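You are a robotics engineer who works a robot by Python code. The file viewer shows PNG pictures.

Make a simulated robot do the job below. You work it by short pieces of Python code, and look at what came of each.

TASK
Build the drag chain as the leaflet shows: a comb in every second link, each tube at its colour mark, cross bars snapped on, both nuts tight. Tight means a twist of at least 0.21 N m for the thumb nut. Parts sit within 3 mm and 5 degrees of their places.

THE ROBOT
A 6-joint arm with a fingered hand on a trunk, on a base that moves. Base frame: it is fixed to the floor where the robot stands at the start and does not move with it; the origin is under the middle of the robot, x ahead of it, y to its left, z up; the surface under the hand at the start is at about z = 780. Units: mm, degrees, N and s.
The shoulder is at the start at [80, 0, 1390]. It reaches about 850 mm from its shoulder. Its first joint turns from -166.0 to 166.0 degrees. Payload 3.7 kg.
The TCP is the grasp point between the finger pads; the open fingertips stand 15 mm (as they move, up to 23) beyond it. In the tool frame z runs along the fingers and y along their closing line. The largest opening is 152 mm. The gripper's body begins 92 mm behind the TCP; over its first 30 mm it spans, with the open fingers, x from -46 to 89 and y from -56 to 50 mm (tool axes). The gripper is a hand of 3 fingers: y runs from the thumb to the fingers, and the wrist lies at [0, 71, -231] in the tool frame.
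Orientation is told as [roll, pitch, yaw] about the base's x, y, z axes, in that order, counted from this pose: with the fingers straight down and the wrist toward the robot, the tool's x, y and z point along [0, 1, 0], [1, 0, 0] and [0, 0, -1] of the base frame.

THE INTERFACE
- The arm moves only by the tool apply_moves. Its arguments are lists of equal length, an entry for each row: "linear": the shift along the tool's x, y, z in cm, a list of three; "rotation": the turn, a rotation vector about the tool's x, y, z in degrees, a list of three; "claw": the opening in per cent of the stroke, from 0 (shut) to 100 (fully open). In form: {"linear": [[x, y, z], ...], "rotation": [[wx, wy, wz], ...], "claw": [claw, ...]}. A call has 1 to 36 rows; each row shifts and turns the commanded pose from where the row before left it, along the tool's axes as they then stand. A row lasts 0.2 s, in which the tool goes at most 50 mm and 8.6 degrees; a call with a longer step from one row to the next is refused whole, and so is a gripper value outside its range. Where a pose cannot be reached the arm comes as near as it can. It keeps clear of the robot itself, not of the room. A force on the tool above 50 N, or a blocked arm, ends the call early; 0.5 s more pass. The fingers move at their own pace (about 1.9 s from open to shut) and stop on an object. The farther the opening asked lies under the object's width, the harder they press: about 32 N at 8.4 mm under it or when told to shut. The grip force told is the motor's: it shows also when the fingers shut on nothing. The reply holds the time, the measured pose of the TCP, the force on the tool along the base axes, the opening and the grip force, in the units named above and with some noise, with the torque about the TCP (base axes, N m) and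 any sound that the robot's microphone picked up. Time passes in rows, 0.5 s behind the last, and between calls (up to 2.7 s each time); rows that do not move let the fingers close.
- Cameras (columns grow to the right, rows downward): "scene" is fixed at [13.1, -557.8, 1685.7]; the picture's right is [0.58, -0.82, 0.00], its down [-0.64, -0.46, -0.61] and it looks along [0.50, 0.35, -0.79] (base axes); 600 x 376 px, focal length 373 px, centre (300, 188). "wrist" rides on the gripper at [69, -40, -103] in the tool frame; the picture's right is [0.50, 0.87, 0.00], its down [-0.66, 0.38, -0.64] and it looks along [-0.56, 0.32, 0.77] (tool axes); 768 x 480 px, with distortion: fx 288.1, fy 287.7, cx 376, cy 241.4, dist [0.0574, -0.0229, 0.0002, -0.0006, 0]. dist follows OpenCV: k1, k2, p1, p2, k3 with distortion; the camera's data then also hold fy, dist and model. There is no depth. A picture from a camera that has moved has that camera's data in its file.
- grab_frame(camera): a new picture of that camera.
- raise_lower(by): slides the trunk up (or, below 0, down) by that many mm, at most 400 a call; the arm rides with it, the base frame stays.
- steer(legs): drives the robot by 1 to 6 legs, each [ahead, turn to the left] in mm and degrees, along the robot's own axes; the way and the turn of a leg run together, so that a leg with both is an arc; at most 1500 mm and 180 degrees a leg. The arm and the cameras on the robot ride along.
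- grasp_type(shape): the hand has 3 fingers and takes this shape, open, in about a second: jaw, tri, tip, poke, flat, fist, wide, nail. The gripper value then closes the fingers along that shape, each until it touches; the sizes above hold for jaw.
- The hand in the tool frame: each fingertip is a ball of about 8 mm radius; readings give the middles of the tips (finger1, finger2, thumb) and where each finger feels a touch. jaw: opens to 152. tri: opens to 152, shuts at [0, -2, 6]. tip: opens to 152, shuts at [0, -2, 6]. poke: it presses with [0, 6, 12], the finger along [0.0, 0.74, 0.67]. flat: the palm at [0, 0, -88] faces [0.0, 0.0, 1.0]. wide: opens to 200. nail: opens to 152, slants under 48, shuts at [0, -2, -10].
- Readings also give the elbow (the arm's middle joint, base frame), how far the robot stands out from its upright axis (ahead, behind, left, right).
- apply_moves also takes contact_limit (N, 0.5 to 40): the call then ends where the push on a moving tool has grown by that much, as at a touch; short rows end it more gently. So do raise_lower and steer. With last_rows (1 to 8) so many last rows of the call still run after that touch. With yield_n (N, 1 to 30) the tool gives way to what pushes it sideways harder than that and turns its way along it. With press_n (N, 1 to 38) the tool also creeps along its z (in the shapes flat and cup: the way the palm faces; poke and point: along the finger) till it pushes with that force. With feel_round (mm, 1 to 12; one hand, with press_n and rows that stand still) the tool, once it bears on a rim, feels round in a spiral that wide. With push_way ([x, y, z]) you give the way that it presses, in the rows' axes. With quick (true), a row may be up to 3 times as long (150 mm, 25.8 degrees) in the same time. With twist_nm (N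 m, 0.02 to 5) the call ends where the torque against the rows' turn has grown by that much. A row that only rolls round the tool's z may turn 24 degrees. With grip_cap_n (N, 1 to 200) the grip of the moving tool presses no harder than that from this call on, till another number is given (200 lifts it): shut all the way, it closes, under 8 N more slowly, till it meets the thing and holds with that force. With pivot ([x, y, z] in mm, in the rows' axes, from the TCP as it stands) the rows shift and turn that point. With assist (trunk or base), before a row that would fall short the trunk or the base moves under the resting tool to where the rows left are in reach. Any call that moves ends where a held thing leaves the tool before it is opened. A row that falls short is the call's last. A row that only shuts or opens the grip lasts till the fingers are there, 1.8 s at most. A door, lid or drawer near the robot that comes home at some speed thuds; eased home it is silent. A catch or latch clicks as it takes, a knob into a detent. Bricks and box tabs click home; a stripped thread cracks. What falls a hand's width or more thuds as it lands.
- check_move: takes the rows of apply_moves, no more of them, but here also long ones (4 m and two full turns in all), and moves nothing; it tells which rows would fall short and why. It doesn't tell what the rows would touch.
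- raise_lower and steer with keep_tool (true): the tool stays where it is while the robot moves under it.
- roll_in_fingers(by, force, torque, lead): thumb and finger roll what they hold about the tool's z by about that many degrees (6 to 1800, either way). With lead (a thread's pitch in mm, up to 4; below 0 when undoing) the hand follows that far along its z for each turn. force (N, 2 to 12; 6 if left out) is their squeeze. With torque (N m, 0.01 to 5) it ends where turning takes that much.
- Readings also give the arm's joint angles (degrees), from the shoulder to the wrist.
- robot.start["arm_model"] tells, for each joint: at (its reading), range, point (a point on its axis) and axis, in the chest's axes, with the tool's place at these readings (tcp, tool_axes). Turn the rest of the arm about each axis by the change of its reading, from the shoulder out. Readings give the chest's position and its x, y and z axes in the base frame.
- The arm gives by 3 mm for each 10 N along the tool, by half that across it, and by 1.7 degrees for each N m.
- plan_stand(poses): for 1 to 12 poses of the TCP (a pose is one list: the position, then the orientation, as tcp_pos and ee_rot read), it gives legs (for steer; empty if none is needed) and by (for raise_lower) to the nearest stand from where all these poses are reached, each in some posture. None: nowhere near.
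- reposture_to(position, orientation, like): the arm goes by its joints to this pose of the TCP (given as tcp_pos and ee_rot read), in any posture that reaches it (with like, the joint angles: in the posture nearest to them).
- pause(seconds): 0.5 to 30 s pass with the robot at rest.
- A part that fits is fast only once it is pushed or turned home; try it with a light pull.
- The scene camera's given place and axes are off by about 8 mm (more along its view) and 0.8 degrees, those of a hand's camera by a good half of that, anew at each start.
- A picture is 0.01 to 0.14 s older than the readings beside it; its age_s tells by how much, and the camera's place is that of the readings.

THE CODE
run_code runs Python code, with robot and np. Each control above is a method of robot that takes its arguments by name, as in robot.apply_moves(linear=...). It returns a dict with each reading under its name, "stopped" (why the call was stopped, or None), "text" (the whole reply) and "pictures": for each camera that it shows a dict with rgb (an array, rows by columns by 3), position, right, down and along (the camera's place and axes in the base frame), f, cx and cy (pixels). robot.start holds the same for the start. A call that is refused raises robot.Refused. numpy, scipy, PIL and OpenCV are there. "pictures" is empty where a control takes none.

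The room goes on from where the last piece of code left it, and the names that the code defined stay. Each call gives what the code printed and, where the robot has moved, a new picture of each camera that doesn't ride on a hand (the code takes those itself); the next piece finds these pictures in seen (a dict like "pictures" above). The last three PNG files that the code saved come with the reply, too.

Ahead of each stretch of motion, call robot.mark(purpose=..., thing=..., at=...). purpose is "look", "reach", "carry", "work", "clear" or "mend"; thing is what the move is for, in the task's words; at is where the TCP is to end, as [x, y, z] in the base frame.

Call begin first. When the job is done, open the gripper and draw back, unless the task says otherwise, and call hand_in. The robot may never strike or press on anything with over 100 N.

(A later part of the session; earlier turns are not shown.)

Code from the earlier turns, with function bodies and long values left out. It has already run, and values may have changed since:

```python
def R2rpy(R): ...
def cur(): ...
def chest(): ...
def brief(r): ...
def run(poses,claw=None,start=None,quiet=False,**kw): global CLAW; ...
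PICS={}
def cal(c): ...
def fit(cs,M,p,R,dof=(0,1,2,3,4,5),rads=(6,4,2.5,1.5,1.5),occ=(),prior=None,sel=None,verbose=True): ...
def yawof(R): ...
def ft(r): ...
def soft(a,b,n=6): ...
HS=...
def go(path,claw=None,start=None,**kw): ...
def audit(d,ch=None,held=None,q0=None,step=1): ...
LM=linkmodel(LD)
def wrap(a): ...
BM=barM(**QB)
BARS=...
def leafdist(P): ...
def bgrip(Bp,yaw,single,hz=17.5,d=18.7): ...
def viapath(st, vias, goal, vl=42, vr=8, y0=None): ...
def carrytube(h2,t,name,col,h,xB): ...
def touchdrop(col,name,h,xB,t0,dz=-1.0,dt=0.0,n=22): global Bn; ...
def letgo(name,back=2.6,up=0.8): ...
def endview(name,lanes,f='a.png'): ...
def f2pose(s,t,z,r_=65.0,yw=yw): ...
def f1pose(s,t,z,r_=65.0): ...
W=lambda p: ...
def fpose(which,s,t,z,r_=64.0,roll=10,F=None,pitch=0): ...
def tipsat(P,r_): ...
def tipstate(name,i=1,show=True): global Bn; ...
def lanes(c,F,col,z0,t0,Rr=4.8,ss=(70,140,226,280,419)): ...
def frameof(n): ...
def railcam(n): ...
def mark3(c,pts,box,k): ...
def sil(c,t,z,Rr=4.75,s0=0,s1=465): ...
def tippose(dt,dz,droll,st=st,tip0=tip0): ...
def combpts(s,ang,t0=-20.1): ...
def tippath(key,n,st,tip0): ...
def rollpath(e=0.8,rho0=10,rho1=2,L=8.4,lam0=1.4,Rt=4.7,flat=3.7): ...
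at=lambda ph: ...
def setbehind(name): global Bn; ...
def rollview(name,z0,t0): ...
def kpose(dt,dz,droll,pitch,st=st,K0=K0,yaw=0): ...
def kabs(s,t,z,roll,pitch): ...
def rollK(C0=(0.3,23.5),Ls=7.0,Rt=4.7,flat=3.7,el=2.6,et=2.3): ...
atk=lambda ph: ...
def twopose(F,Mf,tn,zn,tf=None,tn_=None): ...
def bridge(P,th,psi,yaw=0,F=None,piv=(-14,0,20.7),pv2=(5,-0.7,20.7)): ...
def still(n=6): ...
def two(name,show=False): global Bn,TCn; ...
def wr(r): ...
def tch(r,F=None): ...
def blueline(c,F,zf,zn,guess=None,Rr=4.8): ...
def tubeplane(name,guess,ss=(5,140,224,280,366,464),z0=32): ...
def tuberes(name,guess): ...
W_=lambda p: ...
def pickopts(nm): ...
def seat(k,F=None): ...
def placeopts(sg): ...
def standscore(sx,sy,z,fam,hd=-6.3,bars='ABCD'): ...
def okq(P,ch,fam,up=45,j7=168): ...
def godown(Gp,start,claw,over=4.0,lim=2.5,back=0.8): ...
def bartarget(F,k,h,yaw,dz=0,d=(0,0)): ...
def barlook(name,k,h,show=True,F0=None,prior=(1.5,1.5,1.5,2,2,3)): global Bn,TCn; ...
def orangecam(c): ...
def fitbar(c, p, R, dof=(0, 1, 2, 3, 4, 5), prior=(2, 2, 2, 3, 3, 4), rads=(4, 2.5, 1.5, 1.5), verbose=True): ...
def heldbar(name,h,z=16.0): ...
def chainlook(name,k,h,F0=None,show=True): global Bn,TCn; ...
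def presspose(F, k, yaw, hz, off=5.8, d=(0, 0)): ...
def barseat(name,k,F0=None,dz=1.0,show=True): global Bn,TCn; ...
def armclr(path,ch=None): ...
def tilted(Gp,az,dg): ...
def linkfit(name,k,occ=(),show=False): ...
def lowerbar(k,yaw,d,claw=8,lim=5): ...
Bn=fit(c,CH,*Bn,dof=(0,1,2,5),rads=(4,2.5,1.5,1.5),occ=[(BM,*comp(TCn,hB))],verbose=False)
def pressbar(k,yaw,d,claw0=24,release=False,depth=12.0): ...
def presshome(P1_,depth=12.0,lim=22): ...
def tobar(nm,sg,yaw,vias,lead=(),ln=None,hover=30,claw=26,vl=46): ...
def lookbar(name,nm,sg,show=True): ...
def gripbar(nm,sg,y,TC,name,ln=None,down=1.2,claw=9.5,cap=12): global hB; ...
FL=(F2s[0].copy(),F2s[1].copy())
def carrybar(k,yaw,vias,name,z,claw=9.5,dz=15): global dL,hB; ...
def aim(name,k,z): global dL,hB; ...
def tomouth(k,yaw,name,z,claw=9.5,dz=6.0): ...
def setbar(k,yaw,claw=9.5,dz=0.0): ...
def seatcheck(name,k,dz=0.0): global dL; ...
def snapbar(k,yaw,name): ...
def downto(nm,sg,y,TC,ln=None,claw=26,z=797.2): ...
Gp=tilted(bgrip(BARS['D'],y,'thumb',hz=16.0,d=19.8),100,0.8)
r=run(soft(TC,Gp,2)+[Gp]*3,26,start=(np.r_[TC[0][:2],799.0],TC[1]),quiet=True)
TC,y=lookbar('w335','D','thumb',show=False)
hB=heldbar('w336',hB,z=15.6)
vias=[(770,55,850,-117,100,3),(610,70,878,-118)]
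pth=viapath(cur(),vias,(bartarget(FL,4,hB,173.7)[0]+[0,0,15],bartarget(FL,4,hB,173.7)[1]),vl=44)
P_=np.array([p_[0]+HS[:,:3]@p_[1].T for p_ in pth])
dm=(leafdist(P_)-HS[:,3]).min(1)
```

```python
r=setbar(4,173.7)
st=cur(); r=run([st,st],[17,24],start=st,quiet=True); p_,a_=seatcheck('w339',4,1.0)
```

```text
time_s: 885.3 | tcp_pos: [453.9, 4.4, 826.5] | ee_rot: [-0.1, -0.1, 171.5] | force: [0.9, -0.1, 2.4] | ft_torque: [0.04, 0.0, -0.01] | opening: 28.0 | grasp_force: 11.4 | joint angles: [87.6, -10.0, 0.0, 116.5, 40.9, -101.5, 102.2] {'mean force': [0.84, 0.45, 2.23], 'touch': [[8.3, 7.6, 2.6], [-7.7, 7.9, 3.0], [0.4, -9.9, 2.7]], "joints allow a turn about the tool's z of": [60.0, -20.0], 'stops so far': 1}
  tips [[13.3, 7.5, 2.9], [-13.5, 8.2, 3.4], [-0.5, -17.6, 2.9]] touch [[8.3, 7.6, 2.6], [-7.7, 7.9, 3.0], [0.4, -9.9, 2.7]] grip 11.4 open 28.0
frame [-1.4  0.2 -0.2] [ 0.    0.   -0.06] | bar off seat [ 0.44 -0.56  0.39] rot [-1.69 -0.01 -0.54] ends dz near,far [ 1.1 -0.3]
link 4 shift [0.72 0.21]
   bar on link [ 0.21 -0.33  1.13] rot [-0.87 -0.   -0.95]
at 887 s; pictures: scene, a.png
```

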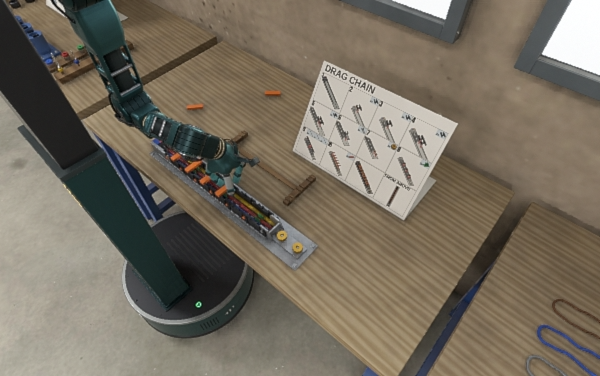

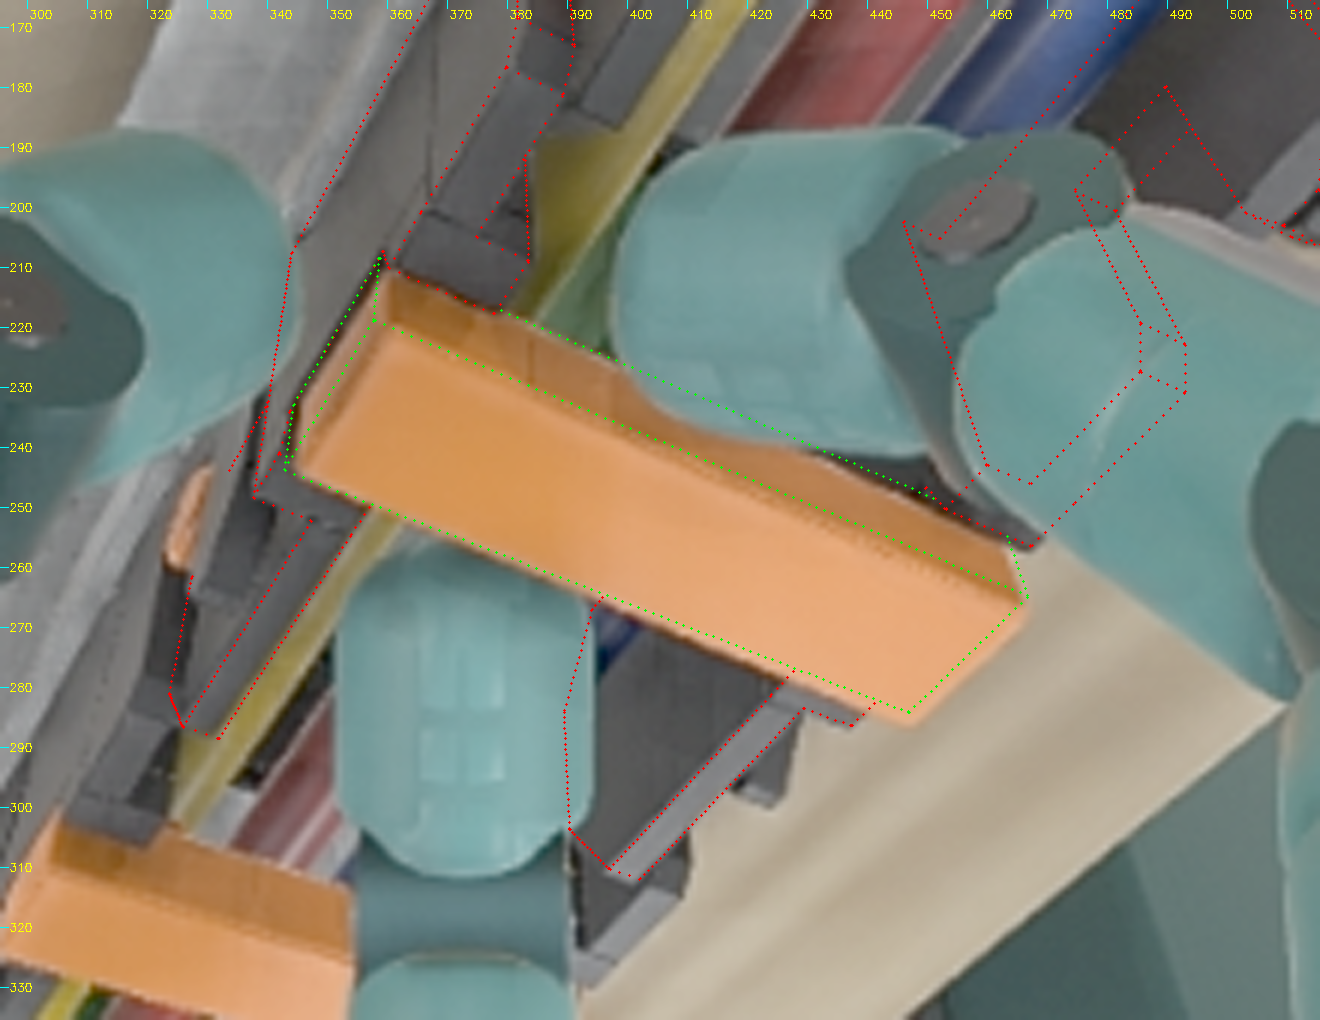

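```python
snapbar(4,yawof(Bn[1])-120,'w340')
```

```text
time_s: 889.1 | tcp_pos: [435.7, 11.6, 839.8] | ee_rot: [0.3, 0.1, 143.9] | force: [-0.1, 0.2, 0.1] | ft_torque: [0.01, 0.0, -0.02] | opening: 0.0 | grasp_force: 31.6 | joint angles: [90.4, -16.4, 0.0, 124.9, 35.1, -88.1, 121.8] {"joints allow a turn about the tool's z of": [40.0, -40.0], 'stops so far': 1}
   err [-1.  -0.8 -1.2] [-0.3   0.1   0.11]
time_s: 891.4 | tcp_pos: [435.1, 11.4, 839.3] | ee_rot: [0.8, 0.4, 143.9] | force: [-1.3, 2.1, 20.3] | ft_torque: [0.03, -0.01, 0.01] | opening: 0.0 | grasp_force: 32.4 | joint angles: [90.4, -16.5, 0.0, 124.2, 35.2, -87.1, 121.2] {'mean force': [-1.34, 1.74, 20.44], "joints allow a turn about the tool's z of": [40.0, -40.0], 'heard': 'snap', 'stops so far': 1}
HEARD snap
frame [-1.3  1.   0. ] [ 0.    0.   -0.17] | bar off seat [ 0.14  0.19 -0.46] rot [-2.04 -0.    0.05] ends dz near,far [ 0.4 -1.3]
link 4 shift [ 0.07 -0.25]
   bar on link [ 0.06 -0.08 -0.49] rot [-1.53 -0.   -0.19]
at 893 s; pictures: scene, a.png
```

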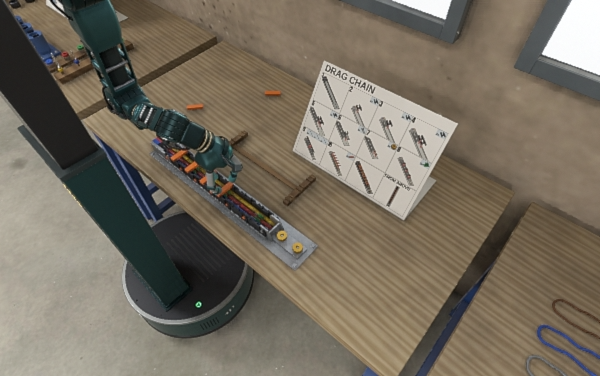

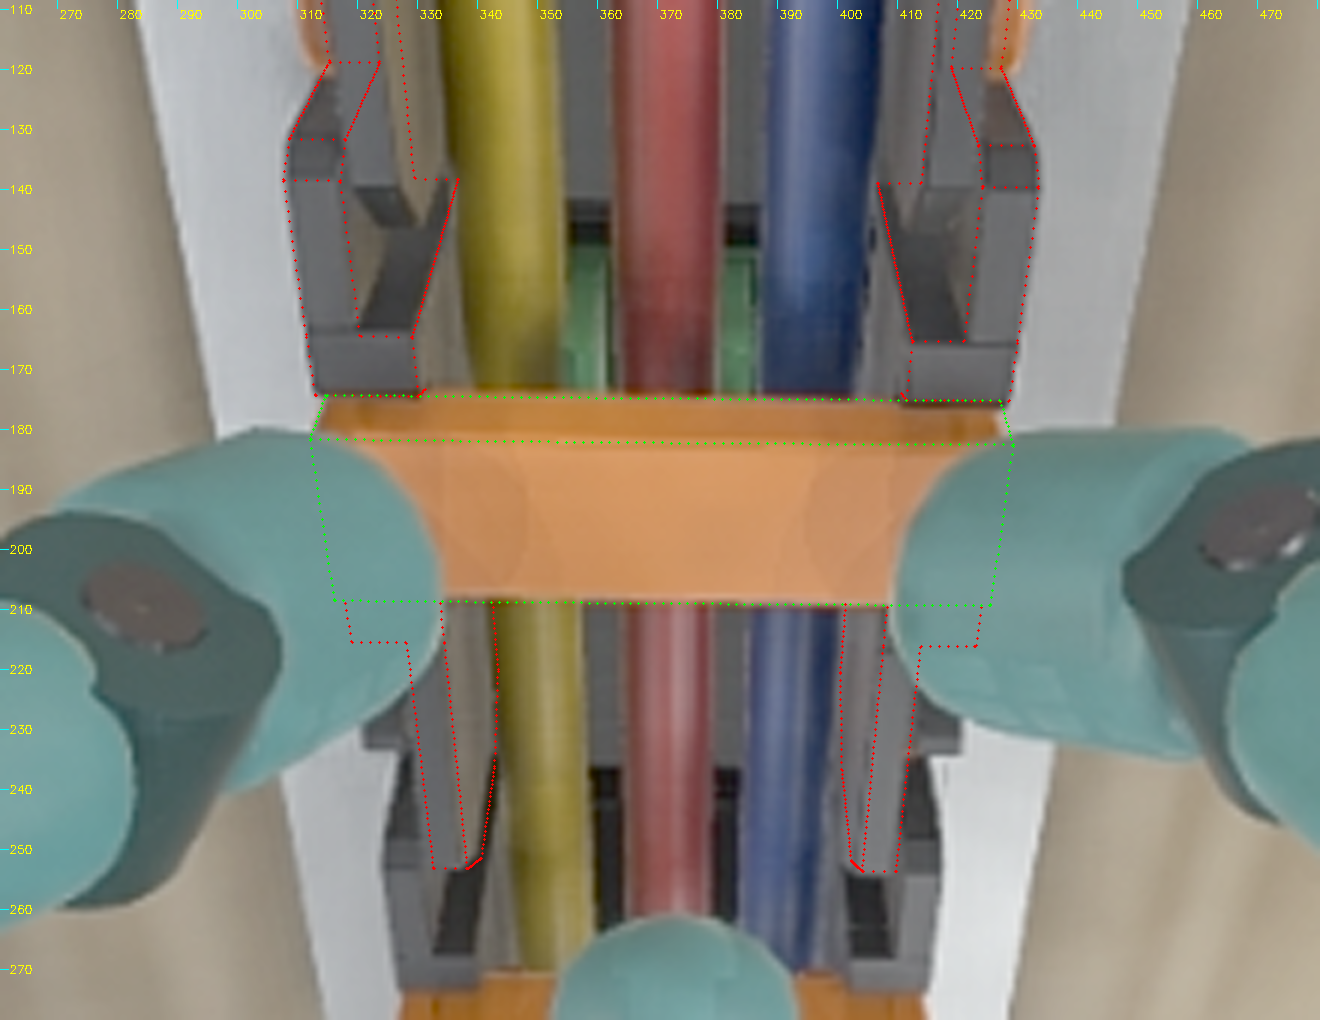

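```python
import inspect
print(cur())
```

```text
(array([434.3,  12. , 854.5]), array([[-0.58919566, -0.80798865, -0.00167482],
       [-0.80797342,  0.58919546, -0.00525893],
       [ 0.00523596, -0.00174533, -0.99998477]]))
at 893 s; pictures: none, as the robot has not moved
```

```python
for nm in BARS: print(nm,BARS[nm][0].round(1),pickopts(nm))
print(chest()[0])
from PIL import Image
p=robot.grab_frame(camera='scene')['pictures']['scene']
Image.fromarray(p['rgb']).resize((1200,752),Image.LANCZOS).save('s.png')
```

```text
A [674.8 370.6 779.1] [('thumb', np.float64(133.10000000000002)), ('thumb', np.float64(-46.900000000000006)), ('f1', np.float64(-106.9)), ('f1', np.float64(73.1)), ('f2', np.float64(13.099999999999994)), ('f2', np.float64(-166.89999999999998))]
B [719.4 287.6 779.1] [('thumb', np.float64(-160.28170690670038)), ('thumb', np.float64(19.71829309329962)), ('f1', np.float64(-40.28170690670038)), ('f1', np.float64(139.71829309329962)), ('f2', np.float64(79.71829309329962)), ('f2', np.float64(-100.28170690670038))]
C [895.  181.5 779.1] [('thumb', np.float64(122.89999999999998)), ('thumb', np.float64(-57.099999999999994)), ('f1', np.float64(-117.1)), ('f1', np.float64(62.900000000000006)), ('f2', np.float64(2.9000000000000057)), ('f2', np.float64(-177.10000000000002))]
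D [788.1   3.  779.1] [('thumb', np.float64(-142.94273560366744)), ('thumb', np.float64(37.057264396332556)), ('f1', np.float64(-22.942735603667444)), ('f1', np.float64(157.05726439633258)), ('f2', np.float64(97.05726439633258)), ('f2', np.float64(-82.94273560366742))]
E [ 729.5 -597.1  778.8] [('thumb', np.float64(100.86299494694128)), ('thumb', np.float64(-79.13700505305872)), ('f1', np.float64(-139.13700505305872)), ('f1', np.float64(40.862994946941285)), ('f2', np.float64(-19.137005053058715)), ('f2', np.float64(160.86299494694128))]
F [ 905.6 -506.9  778.8] [('thumb', np.float64(-178.35384784269692)), ('thumb', np.float64(1.646152157303078)), ('f1', np.float64(-58.35384784269692)), ('f1', np.float64(121.64615215730305)), ('f2', np.float64(61.64615215730308)), ('f2', np.float64(-118.35384784269695))]
[ 332.4  262.6 1359. ]
at 893 s; pictures: s.png
```

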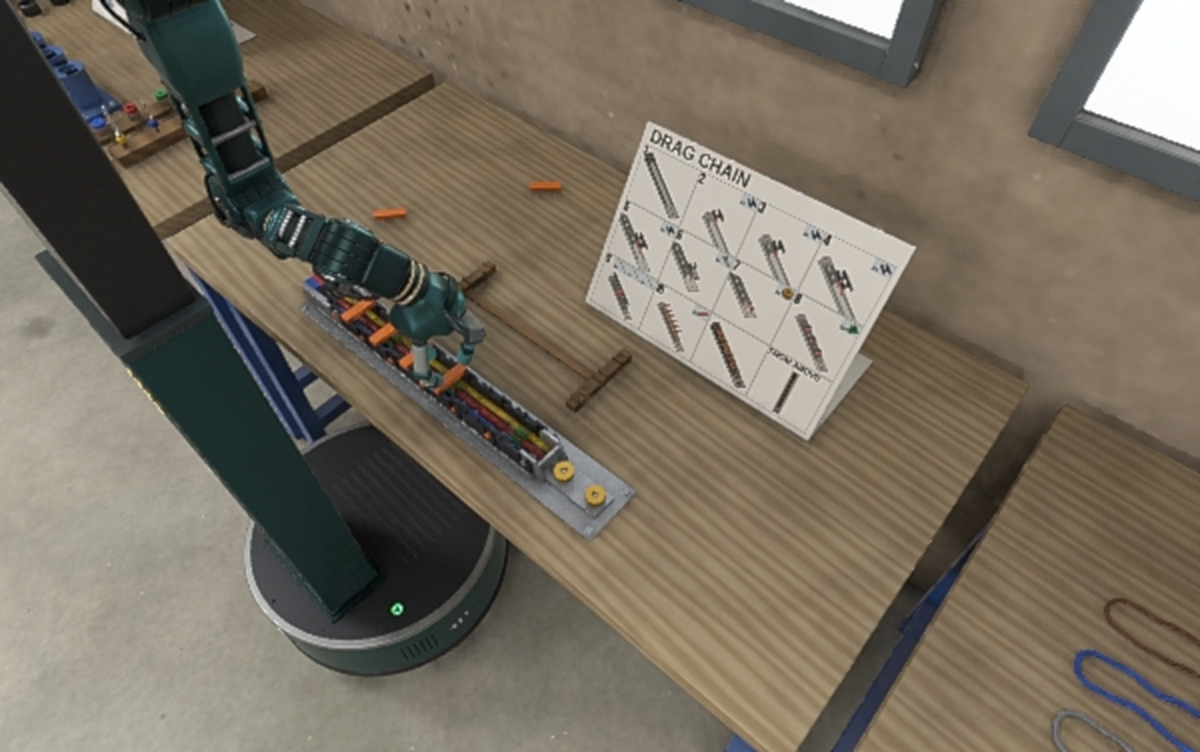

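```python
sh=chest()[0]+chest()[1]@[80,0,0]; print(sh)
for p_,y_ in [(cur()[0],144),(BARS['C'][0],-117.1),(BARS['A'][0],-106.9),((428,-63),113.7),((421,-132),113.7)]:
    az=np.degrees(np.arctan2(p_[1]-sh[1],p_[0]-sh[0])); print(np.round(p_),round(az),round(wrap(y_-az)),round(np.hypot(p_[0]-sh[0],p_[1]-sh[1])))
Gp,path=tobar('C','f1',-117.1,[(560,50,872,-128),(740,115,868,-116)])
print(Gp[0].round(1)); print(np.array([np.r_[p_[0],R2rpy(p_[1])[2]] for p_ in path]).round())
```

```text
[ 411.4    249.976 1359.008]
[434.  12. 854.] -85 -131 239
[895. 182. 779.] -8 -109 488
[675. 371. 779.] 25 -132 290
[428 -63] -87 -159 313
[ 421 -132] -89 -158 382
q min [   9.  -16.   54.   35. -100.   96.] max [ 87.  35. 129.  40. -83. 124.] jump 15.9 leaf 91.0 wall 58.0 low [839, 843, 847, 851, 854, 857, 858, 858, 857, 853, 846, 837, 826, 814, 810, 808]
16 arm 111
[905.2 165.8 796.1]
[[ 448.   16.  857.  148.]
 [ 477.   24.  861.  156.]
 [ 505.   32.  865.  163.]
 [ 533.   41.  869.  171.]
 [ 561.   50.  872.  179.]
 [ 589.   60.  875. -173.]
 [ 618.   71.  876. -166.]
 [ 648.   82.  876. -158.]
 [ 680.   94.  875. -150.]
 [ 718.  107.  871. -142.]
 [ 760.  122.  864. -135.]
 [ 802.  135.  855. -129.]
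 [ 843.  147.  844. -124.]
 [ 884.  160.  832. -120.]
 [ 900.  164.  828. -118.]
 [ 905.  166.  826. -117.]]
at 893 s; pictures: none, as the robot has not moved
```

```python
robot.mark(purpose='reach',thing='cross bar',at=Gp[0].round().tolist())
r=go(path+[path[-1]],26); ft(r)
TC,y=lookbar('w341','C','f1')
```

```text
time_s: 896.6 | tcp_pos: [906.2, 165.5, 827.5] | ee_rot: [-0.2, -0.1, -117.2] | force: [-0.3, 0.2, 0.0] | ft_torque: [0.02, -0.01, 0.0] | opening: 41.4 | grasp_force: 0.0 | joint angles: [8.4, 35.1, 0.0, 53.5, 39.6, -82.7, 96.7] {"joints allow a turn about the tool's z of": [60.0, -30.0], 'stops so far': 1}
   err [ 1.  -0.3  1.4] [ 0.    0.22 -0.1 ]
  tips [[24.2, 14.4, 5.8], [-23.5, 14.2, 6.3], [0.9, -28.0, 6.1]] touch None grip 0.0 open 41.4
fit n [109] of [109] rms 0.24 p [895.64 181.94 779.1 ] rpy [   0.      0.   -147.22] sd [0.1  0.21 0.35]
moved [-0.8 -0.   0. ] [ 0.   0.  -0.1]
tcp in bar [-0.6 20.1 47.8] yaw err -0.06
at 897 s; pictures: scene, a.png
```

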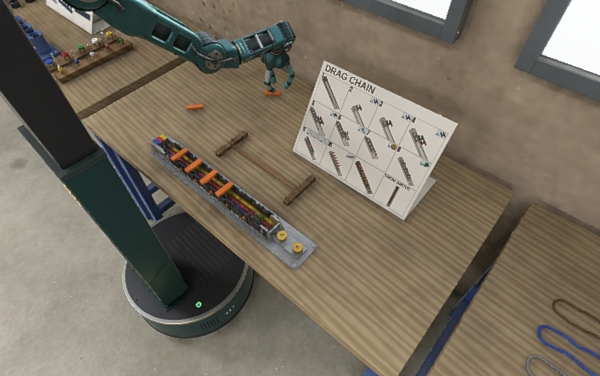

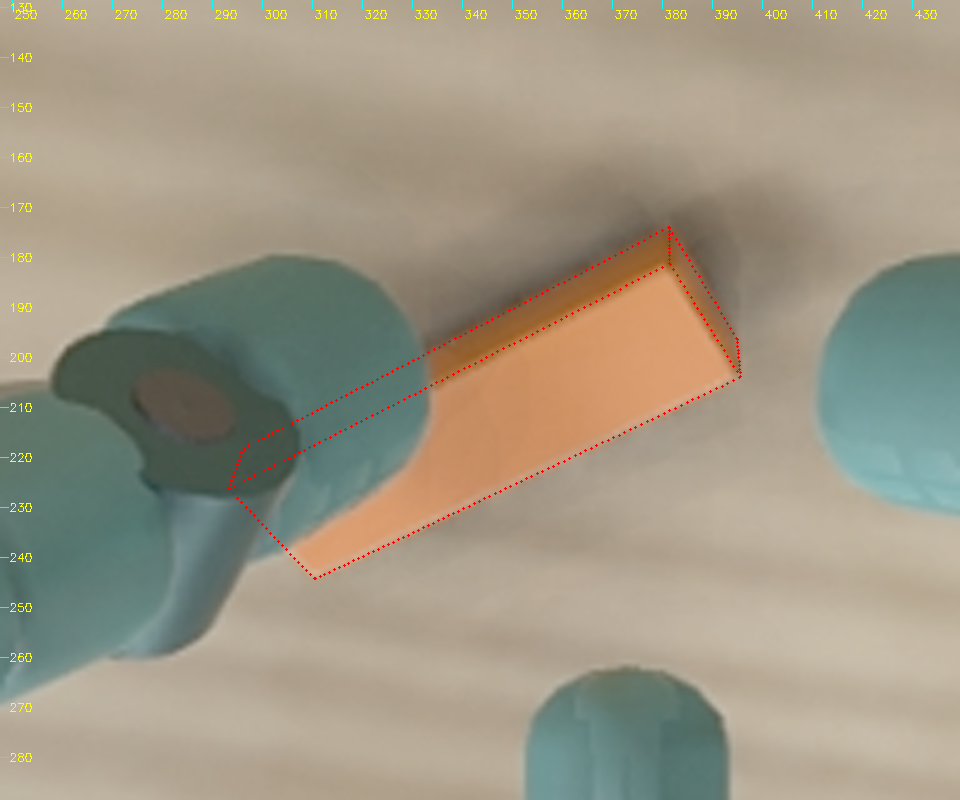

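```python
Gp=downto('C','f1',y,TC,z=795.4)
TC,y=lookbar('w342','C','f1')
```

```text
time_s: 898.4 | tcp_pos: [905.1, 164.5, 794.2] | ee_rot: [0.0, -0.1, -117.3] | force: [-0.9, -0.6, 0.3] | ft_torque: [-0.04, -0.02, 0.02] | opening: 41.4 | grasp_force: 0.1 | joint angles: [8.7, 37.2, 0.0, 42.3, 40.8, -75.8, 90.5] {'mean force': [0.36, 0.07, 0.69], 'touch': [[24.0, 12.3, 15.2], None, None], "joints allow a turn about the tool's z of": [60.0, -10.0], 'stops so far': 1}
  tips [[24.2, 14.4, 5.8], [-23.5, 14.2, 6.3], [0.9, -28.0, 6.1]] touch [[24.0, 12.3, 15.2], None, None] grip 0.1 open 41.4
fit n [142] of [148] rms 0.32 p [895.92 182.3  779.1 ] rpy [   0.      0.   -147.09] sd [0.08 0.2  0.28]
moved [-0.4 -0.2  0. ] [0.  0.  0.1]
tcp in bar [ 2.  21.  14.7] yaw err -0.27
at 898 s; pictures: scene, a.png
```

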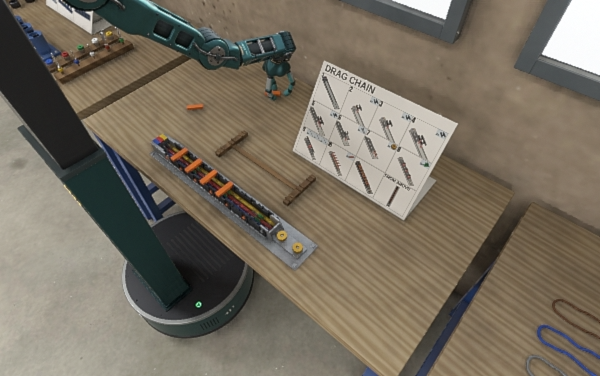

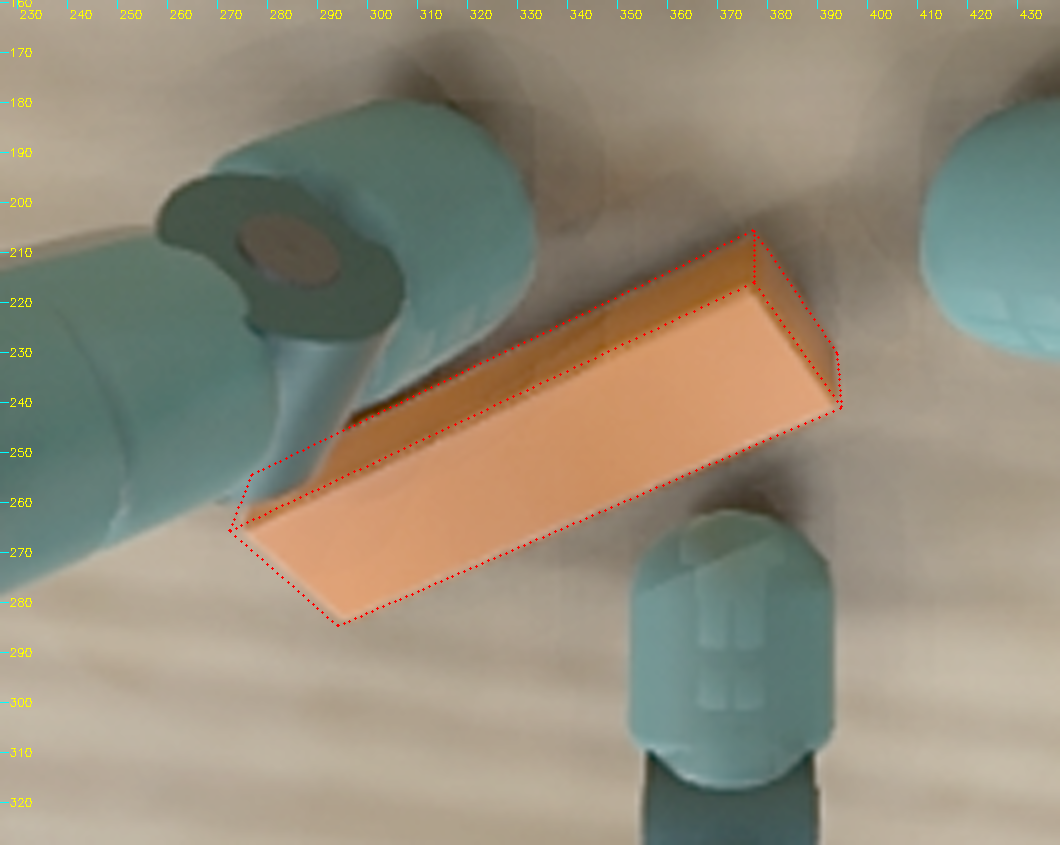

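```python
res=gripbar('C','f1',y,TC,'w343',down=1.5)
if res is not None: hB=heldbar('w343',hB,z=15.6)
```

```text
time_s: 900.4 | tcp_pos: [908.4, 164.6, 794.9] | ee_rot: [0.2, 0.4, -116.9] | force: [0.9, 0.1, -0.2] | ft_torque: [0.0, -0.04, 0.0] | opening: 29.9 | grasp_force: 12.3 | joint angles: [8.5, 37.6, 0.0, 41.3, 41.4, -75.4, 89.5] {'mean force': [0.15, 0.02, 0.16], 'touch': [[7.1, 4.0, 1.9], [-10.3, 1.7, 2.2], [-3.4, -13.4, 2.8]], "joints allow a turn about the tool's z of": [60.0, -10.0], 'stops so far': 1}
  tips [[12.4, 7.2, 2.0], [-13.3, 6.9, 2.8], [-0.3, -17.7, 2.8]] touch [[7.1, 4.0, 1.9], [-10.3, 1.7, 2.2], [-3.4, -13.4, 2.8]] grip 12.3 open 29.9
  tips [[12.4, 7.2, 2.0], [-13.3, 6.9, 2.8], [-0.3, -17.7, 2.8]] touch [[6.6, 4.6, 2.4], [-9.6, 2.2, 1.7], [-3.5, -13.2, 3.3]] grip 11.7 open 29.9
fit n [54] of [58] rms 0.25 p [-18.92 -11.06  16.11] rpy [179.24   0.07 120.51] sd [0.78 0.75 1.12 1.34 1.72 0.74]
h0 [-19.2 -10.   15.8] -> [-1.  -0.3 -0.3] [-0.8  0.4 -0.3]
held [-17.7  -11.37  14.8 ] 120.29 | [-18.06 -10.97  14.8 ] 119.26
held [-18.56 -11.25  15.6 ] 120.12 | [-19.02 -10.85  15.6 ] 118.97
at 902 s; pictures: scene, a.png
```

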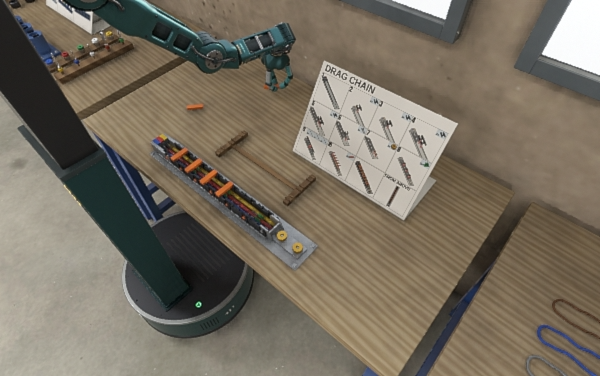

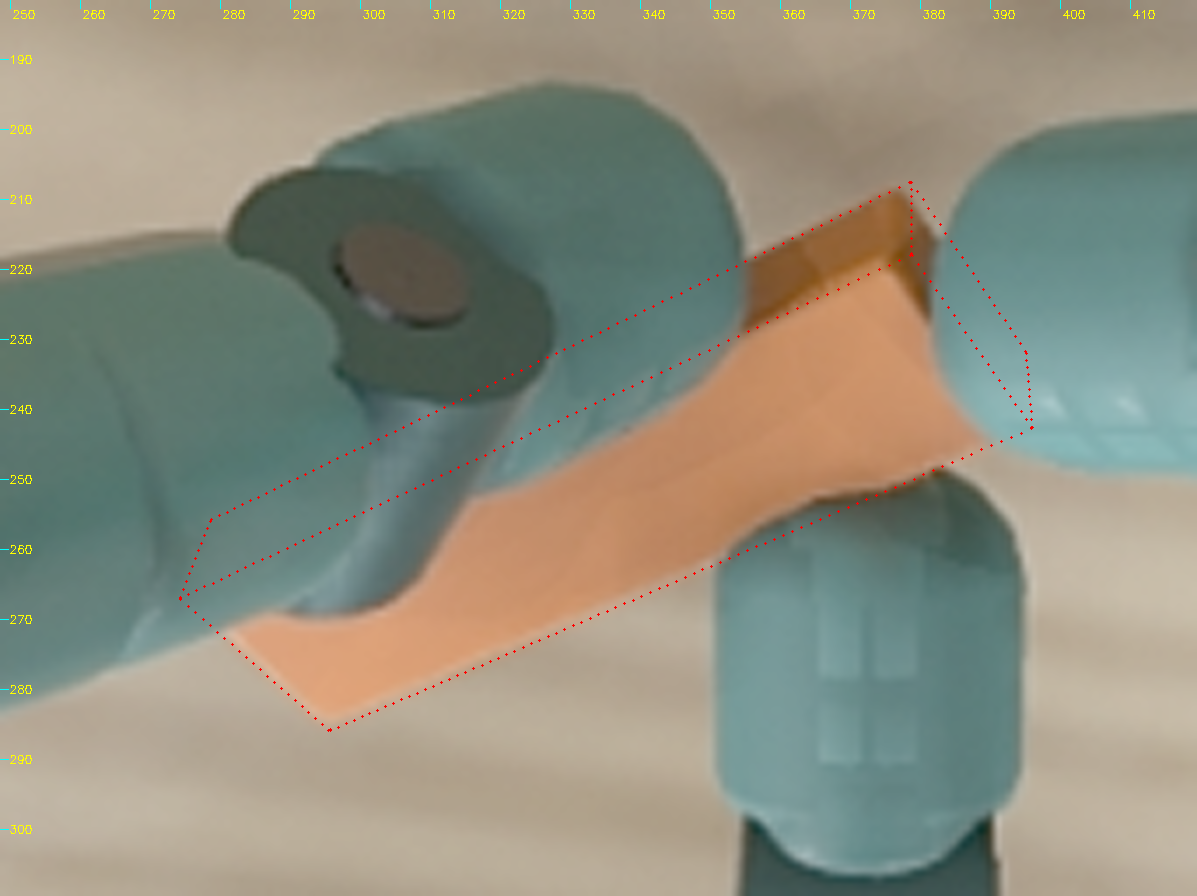

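```python
st=cur(); GT=bartarget(FL,5,hB,113.7); HT=(GT[0]+[0,0,15],GT[1]); print(GT[0].round(1),R2rpy(GT[1]).round(1))
vias=[(750,112,866,-118),(560,15,876,-138)]
path=viapath(st,vias,HT,vl=44); audit(path); print(len(path),armclr(path)); print(np.array([np.r_[p_[0],R2rpy(p_[1])[2]] for p_ in path]).round())
```

```text
[405.4 -58.5 826.5] [  0.    0.  113.2]
q min [ 10. -10.  62.  20. -98.  99.] max [ 89.  30. 126.  40. -75. 150.] jump 15.5 leaf 74.0 wall 75.0 low [811, 833, 851, 860, 863, 860, 854, 844, 833, 824]
20 [109, 108, 119, 139, 166, 192, 216, 237, 256, 273, 289, 303, 316, 329, 340, 351, 360, 368, 371, 372]
[[ 888.  159.  829. -120.]
 [ 849.  147.  840. -125.]
 [ 811.  134.  851. -130.]
 [ 772.  120.  861. -136.]
 [ 734.  105.  869. -143.]
 [ 701.   90.  875. -151.]
 [ 672.   76.  878. -159.]
 [ 647.   63.  880. -166.]
 [ 623.   50.  881. -174.]
 [ 600.   37.  880.  178.]
 [ 578.   25.  878.  171.]
 [ 556.   13.  875.  163.]
 [ 533.    1.  872.  155.]
 [ 511.  -10.  867.  148.]
 [ 487.  -21.  862.  140.]
 [ 464.  -32.  857.  132.]
 [ 441.  -43.  851.  125.]
 [ 417.  -53.  845.  117.]
 [ 408.  -57.  842.  114.]
 [ 405.  -59.  842.  113.]]
at 902 s; pictures: none, as the robot has not moved
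```

```python
off,er=carrybar(5,113.7,vias,'w344',15.6)
```

```text
q min [ 10. -10.  62.  20. -98.  99.] max [ 89.  30. 126.  40. -75. 150.] jump 15.5 leaf 74.0 wall 75.0 low [811, 833, 851, 860, 863, 860, 854, 844, 833, 824]
20 arm 108
time_s: 906.3 | tcp_pos: [407.7, -56.2, 845.6] | ee_rot: [0.1, 0.1, 113.2] | force: [0.3, -0.4, 0.5] | ft_torque: [0.03, 0.03, -0.01] | opening: 28.8 | grasp_force: 11.9 | joint angles: [88.5, -8.5, 0.0, 119.1, 19.7, -75.6, 150.3] {'touch': [[6.4, 4.2, 2.8], [-9.9, 1.8, 3.3], [-3.1, -12.8, 3.2]], "joints allow a turn about the tool's z of": [10.0, -70.0], 'stops so far': 1}
   err [2.3 2.3 4.1] [-0.13  0.05  0.  ]
  tips [[12.4, 7.2, 2.0], [-13.3, 6.9, 2.8], [-0.3, -17.7, 2.8]] touch [[6.4, 4.2, 2.8], [-9.9, 1.8, 3.3], [-3.1, -12.8, 3.2]] grip 11.9 open 28.8
held [-18.89 -11.33  15.6 ] 119.13 | [-19.02 -11.01  15.6 ] 118.25
frame [-1.3  1.4  0.1] [ 0.    0.   -0.09] | bar off seat [-2.54 -0.83 18.5 ] rot [-0.05 -0.11  0.77]
link 5 shift [ 0.59 -0.61]
   => off link [-3.13 -0.22 18.5 ]
at 906 s; pictures: scene, a.png
```

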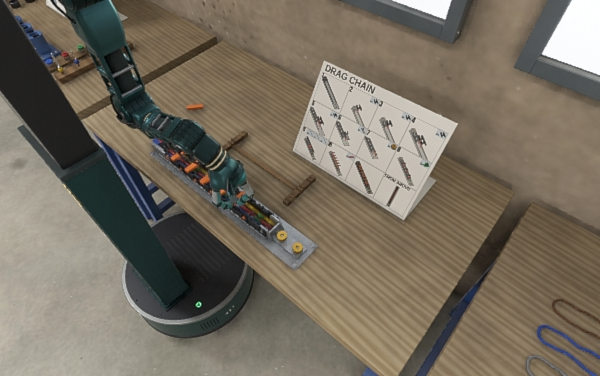

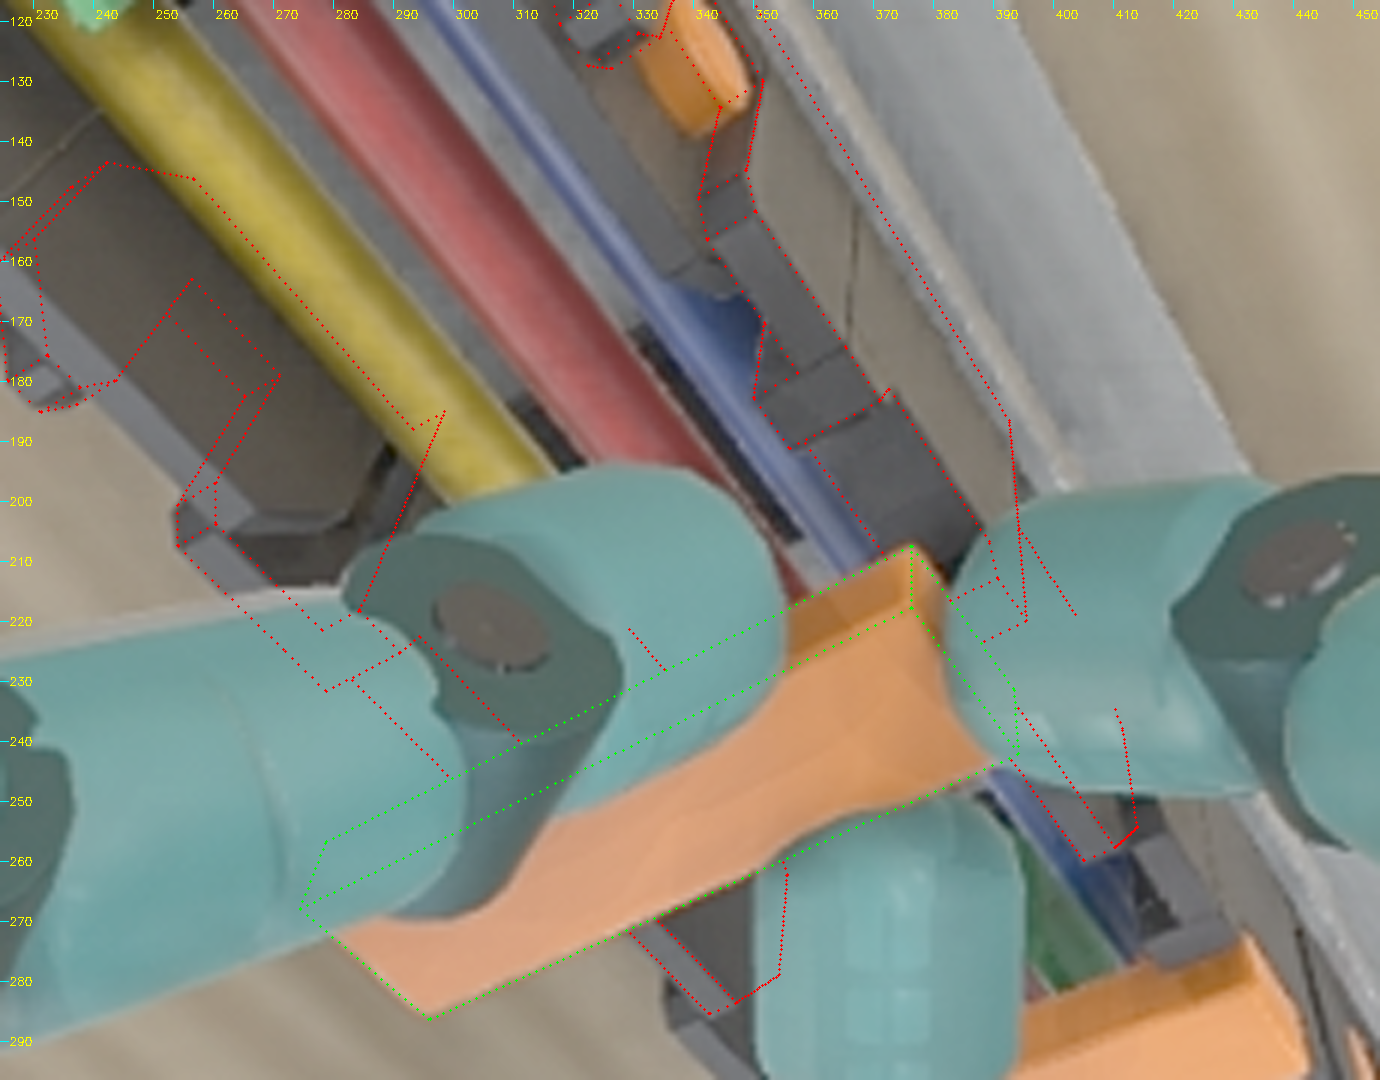

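```python
off,er=tomouth(5,113.7,'w345',15.6)
```

```text
time_s: 907.8 | tcp_pos: [406.2, -58.4, 830.8] | ee_rot: [0.1, 0.1, 112.4] | force: [0.3, -0.5, 0.7] | ft_torque: [-0.01, 0.01, 0.02] | opening: 28.8 | grasp_force: 12.2 | joint angles: [88.3, -8.7, 0.0, 116.4, 19.5, -72.5, 150.0] {'touch': [[6.7, 3.9, 3.3], [-10.1, 1.6, 3.1], [-3.2, -13.1, 3.3]], "joints allow a turn about the tool's z of": [10.0, -70.0], 'stops so far': 1}
held [-18.81 -11.37  15.6 ] 118.96 | [-18.92 -11.3   15.6 ] 119.24
frame [-1.5  1.3 -0.3] [ 0.    0.   -0.22] | bar off seat [ 0.04 -0.71  5.33] rot [-0.06 -0.15 -0.31]
link 5 shift [ 0.44 -0.39]
   => off link [-0.4  -0.32  5.33]
at 908 s; pictures: scene, a.png
```

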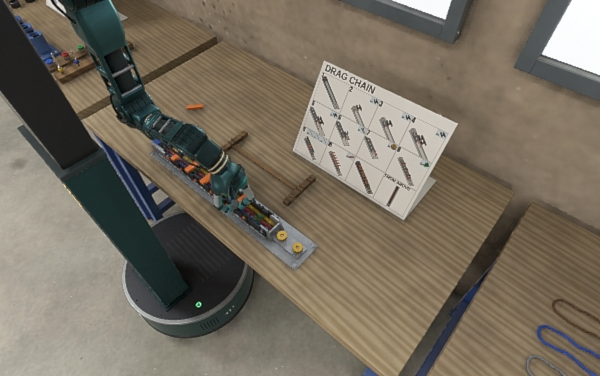

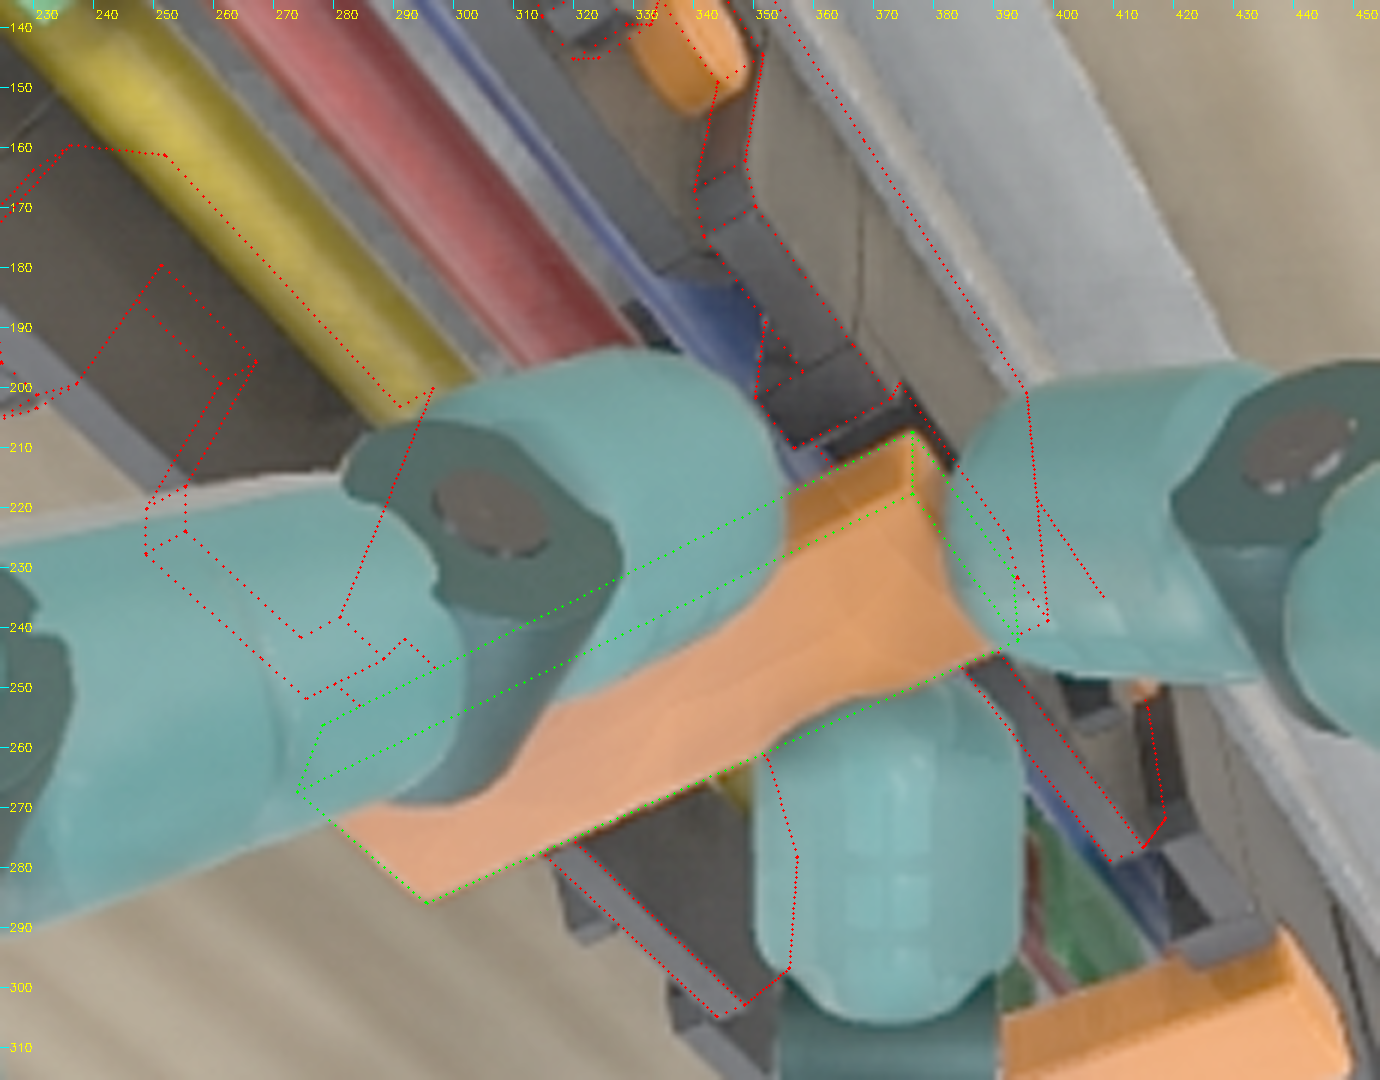

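```python
r=setbar(5,113.7)
if np.linalg.norm(r['force'])<10:
    st=cur(); r=run([st,st],[17,24],start=st); ft(r); e=seatcheck('w346',5,1.0)
```

```text
time_s: 909.5 | tcp_pos: [406.2, -58.5, 828.8] | ee_rot: [0.0, 0.2, 112.3] | force: [0.2, 1.5, 7.8] | ft_torque: [0.1, -0.08, 0.0] | opening: 29.9 | grasp_force: 12.3 | joint angles: [88.5, -8.5, 0.0, 115.6, 19.7, -72.0, 149.8] {'mean force': [0.18, 1.43, 8.1], 'touch': [[6.8, 3.9, 2.1], [-7.6, 6.0, 5.7], [-3.4, -12.7, 2.7]], "joints allow a turn about the tool's z of": [10.0, -70.0], 'stops so far': 1}
  tips [[12.4, 7.2, 2.0], [-11.9, 6.9, 0.7], [-0.3, -17.7, 2.8]] touch [[6.8, 3.9, 2.1], [-7.6, 6.0, 5.7], [-3.4, -12.7, 2.7]] grip 12.3 open 29.9
time_s: 911.5 | tcp_pos: [405.5, -60.7, 828.8] | ee_rot: [0.1, 0.1, 112.4] | force: [-0.8, -0.4, -0.3] | ft_torque: [-0.03, 0.04, -0.02] | opening: 35.5 | grasp_force: 0.1 | joint angles: [88.3, -8.5, 0.0, 115.6, 19.5, -72.0, 149.9] {'mean force': [-0.26, 0.48, 0.61], "joints allow a turn about the tool's z of": [10.0, -70.0], 'stops so far': 1}
   err [-0.7 -2.2  0. ] [0.05 0.13 0.1 ]
  tips [[17.3, 10.4, 4.2], [-17.6, 10.6, 4.1], [0.3, -21.7, 4.1]] touch None grip 0.1 open 35.5
frame [-0.7  1.5 -0.5] [ 0.    0.   -0.27] | bar off seat [0.31 0.44 2.67] rot [ 0.66  0.   -0.06] ends dz near,far [2.4 3. ]
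link 5 shift [ 0.39 -0.31]
   bar on link [0.24 0.33 3.16] rot [-0.   -0.    0.26]
at 912 s; pictures: scene, a.png
```

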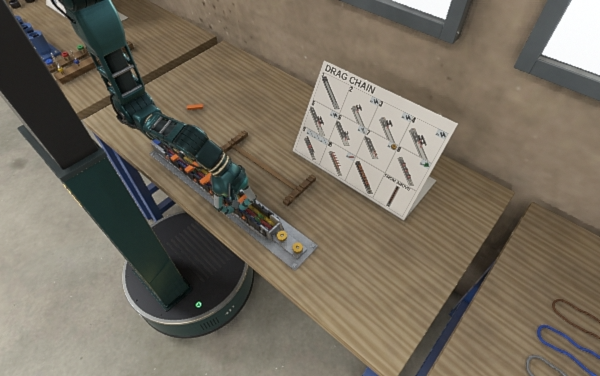

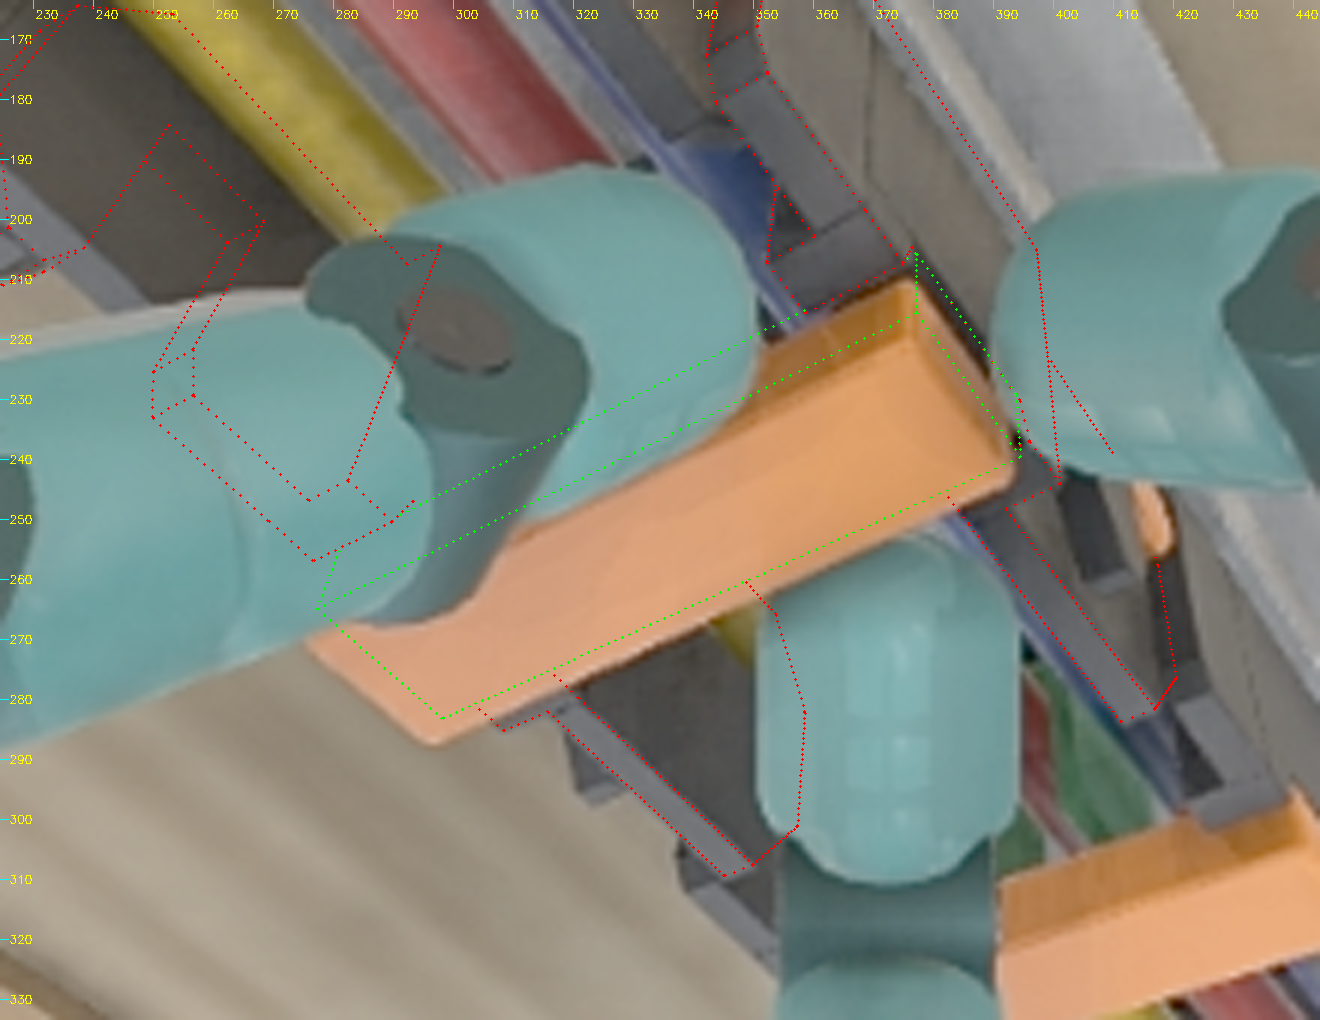

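```python
print(type(LM),type(BM))
def desc(M):
    if isinstance(M,dict):
        for k,v in M.items(): print(k,type(v),getattr(v,'shape',None) if not isinstance(v,list) else len(v))
    else:
        print(M if len(str(M))<3000 else str(M)[:3000])
desc(LM); desc(BM)
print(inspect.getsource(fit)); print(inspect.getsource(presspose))
c=cal('w346'); a=PICS['w346']['rgb']
Image.fromarray((255*(a[190:300,330:440]/255.)**0.7).astype(np.uint8)).resize((1100,1100),Image.BICUBIC).save('b.png')
Image.fromarray((255*(a[240:320,255:365]/255.)**0.7).astype(np.uint8)).resize((1100,800),Image.BICUBIC).save('c.png')
```

```text
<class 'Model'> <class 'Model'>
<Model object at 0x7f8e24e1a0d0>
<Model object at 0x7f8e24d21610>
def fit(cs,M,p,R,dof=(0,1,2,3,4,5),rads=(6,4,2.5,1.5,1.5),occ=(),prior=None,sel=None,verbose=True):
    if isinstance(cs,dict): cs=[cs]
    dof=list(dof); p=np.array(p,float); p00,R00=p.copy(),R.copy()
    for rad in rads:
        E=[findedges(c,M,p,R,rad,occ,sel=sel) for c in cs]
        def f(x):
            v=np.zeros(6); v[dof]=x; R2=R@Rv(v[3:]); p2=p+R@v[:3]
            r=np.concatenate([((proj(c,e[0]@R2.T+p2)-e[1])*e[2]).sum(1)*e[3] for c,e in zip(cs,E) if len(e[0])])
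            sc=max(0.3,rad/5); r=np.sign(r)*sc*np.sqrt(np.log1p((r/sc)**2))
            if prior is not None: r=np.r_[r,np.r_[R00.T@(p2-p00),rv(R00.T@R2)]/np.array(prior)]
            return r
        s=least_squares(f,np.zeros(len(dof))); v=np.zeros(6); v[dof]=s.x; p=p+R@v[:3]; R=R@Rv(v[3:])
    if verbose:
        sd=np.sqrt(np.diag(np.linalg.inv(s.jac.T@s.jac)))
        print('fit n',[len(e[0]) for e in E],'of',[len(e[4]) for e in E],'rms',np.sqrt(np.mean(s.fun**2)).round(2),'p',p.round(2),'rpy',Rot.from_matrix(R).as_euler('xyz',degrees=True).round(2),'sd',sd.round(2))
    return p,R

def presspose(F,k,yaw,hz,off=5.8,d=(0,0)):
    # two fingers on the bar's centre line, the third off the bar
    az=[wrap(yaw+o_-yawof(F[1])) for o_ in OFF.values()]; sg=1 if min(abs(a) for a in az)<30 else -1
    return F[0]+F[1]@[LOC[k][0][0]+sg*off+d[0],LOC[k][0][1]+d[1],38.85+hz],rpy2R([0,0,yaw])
at 912 s; pictures: b.png, c.png
```

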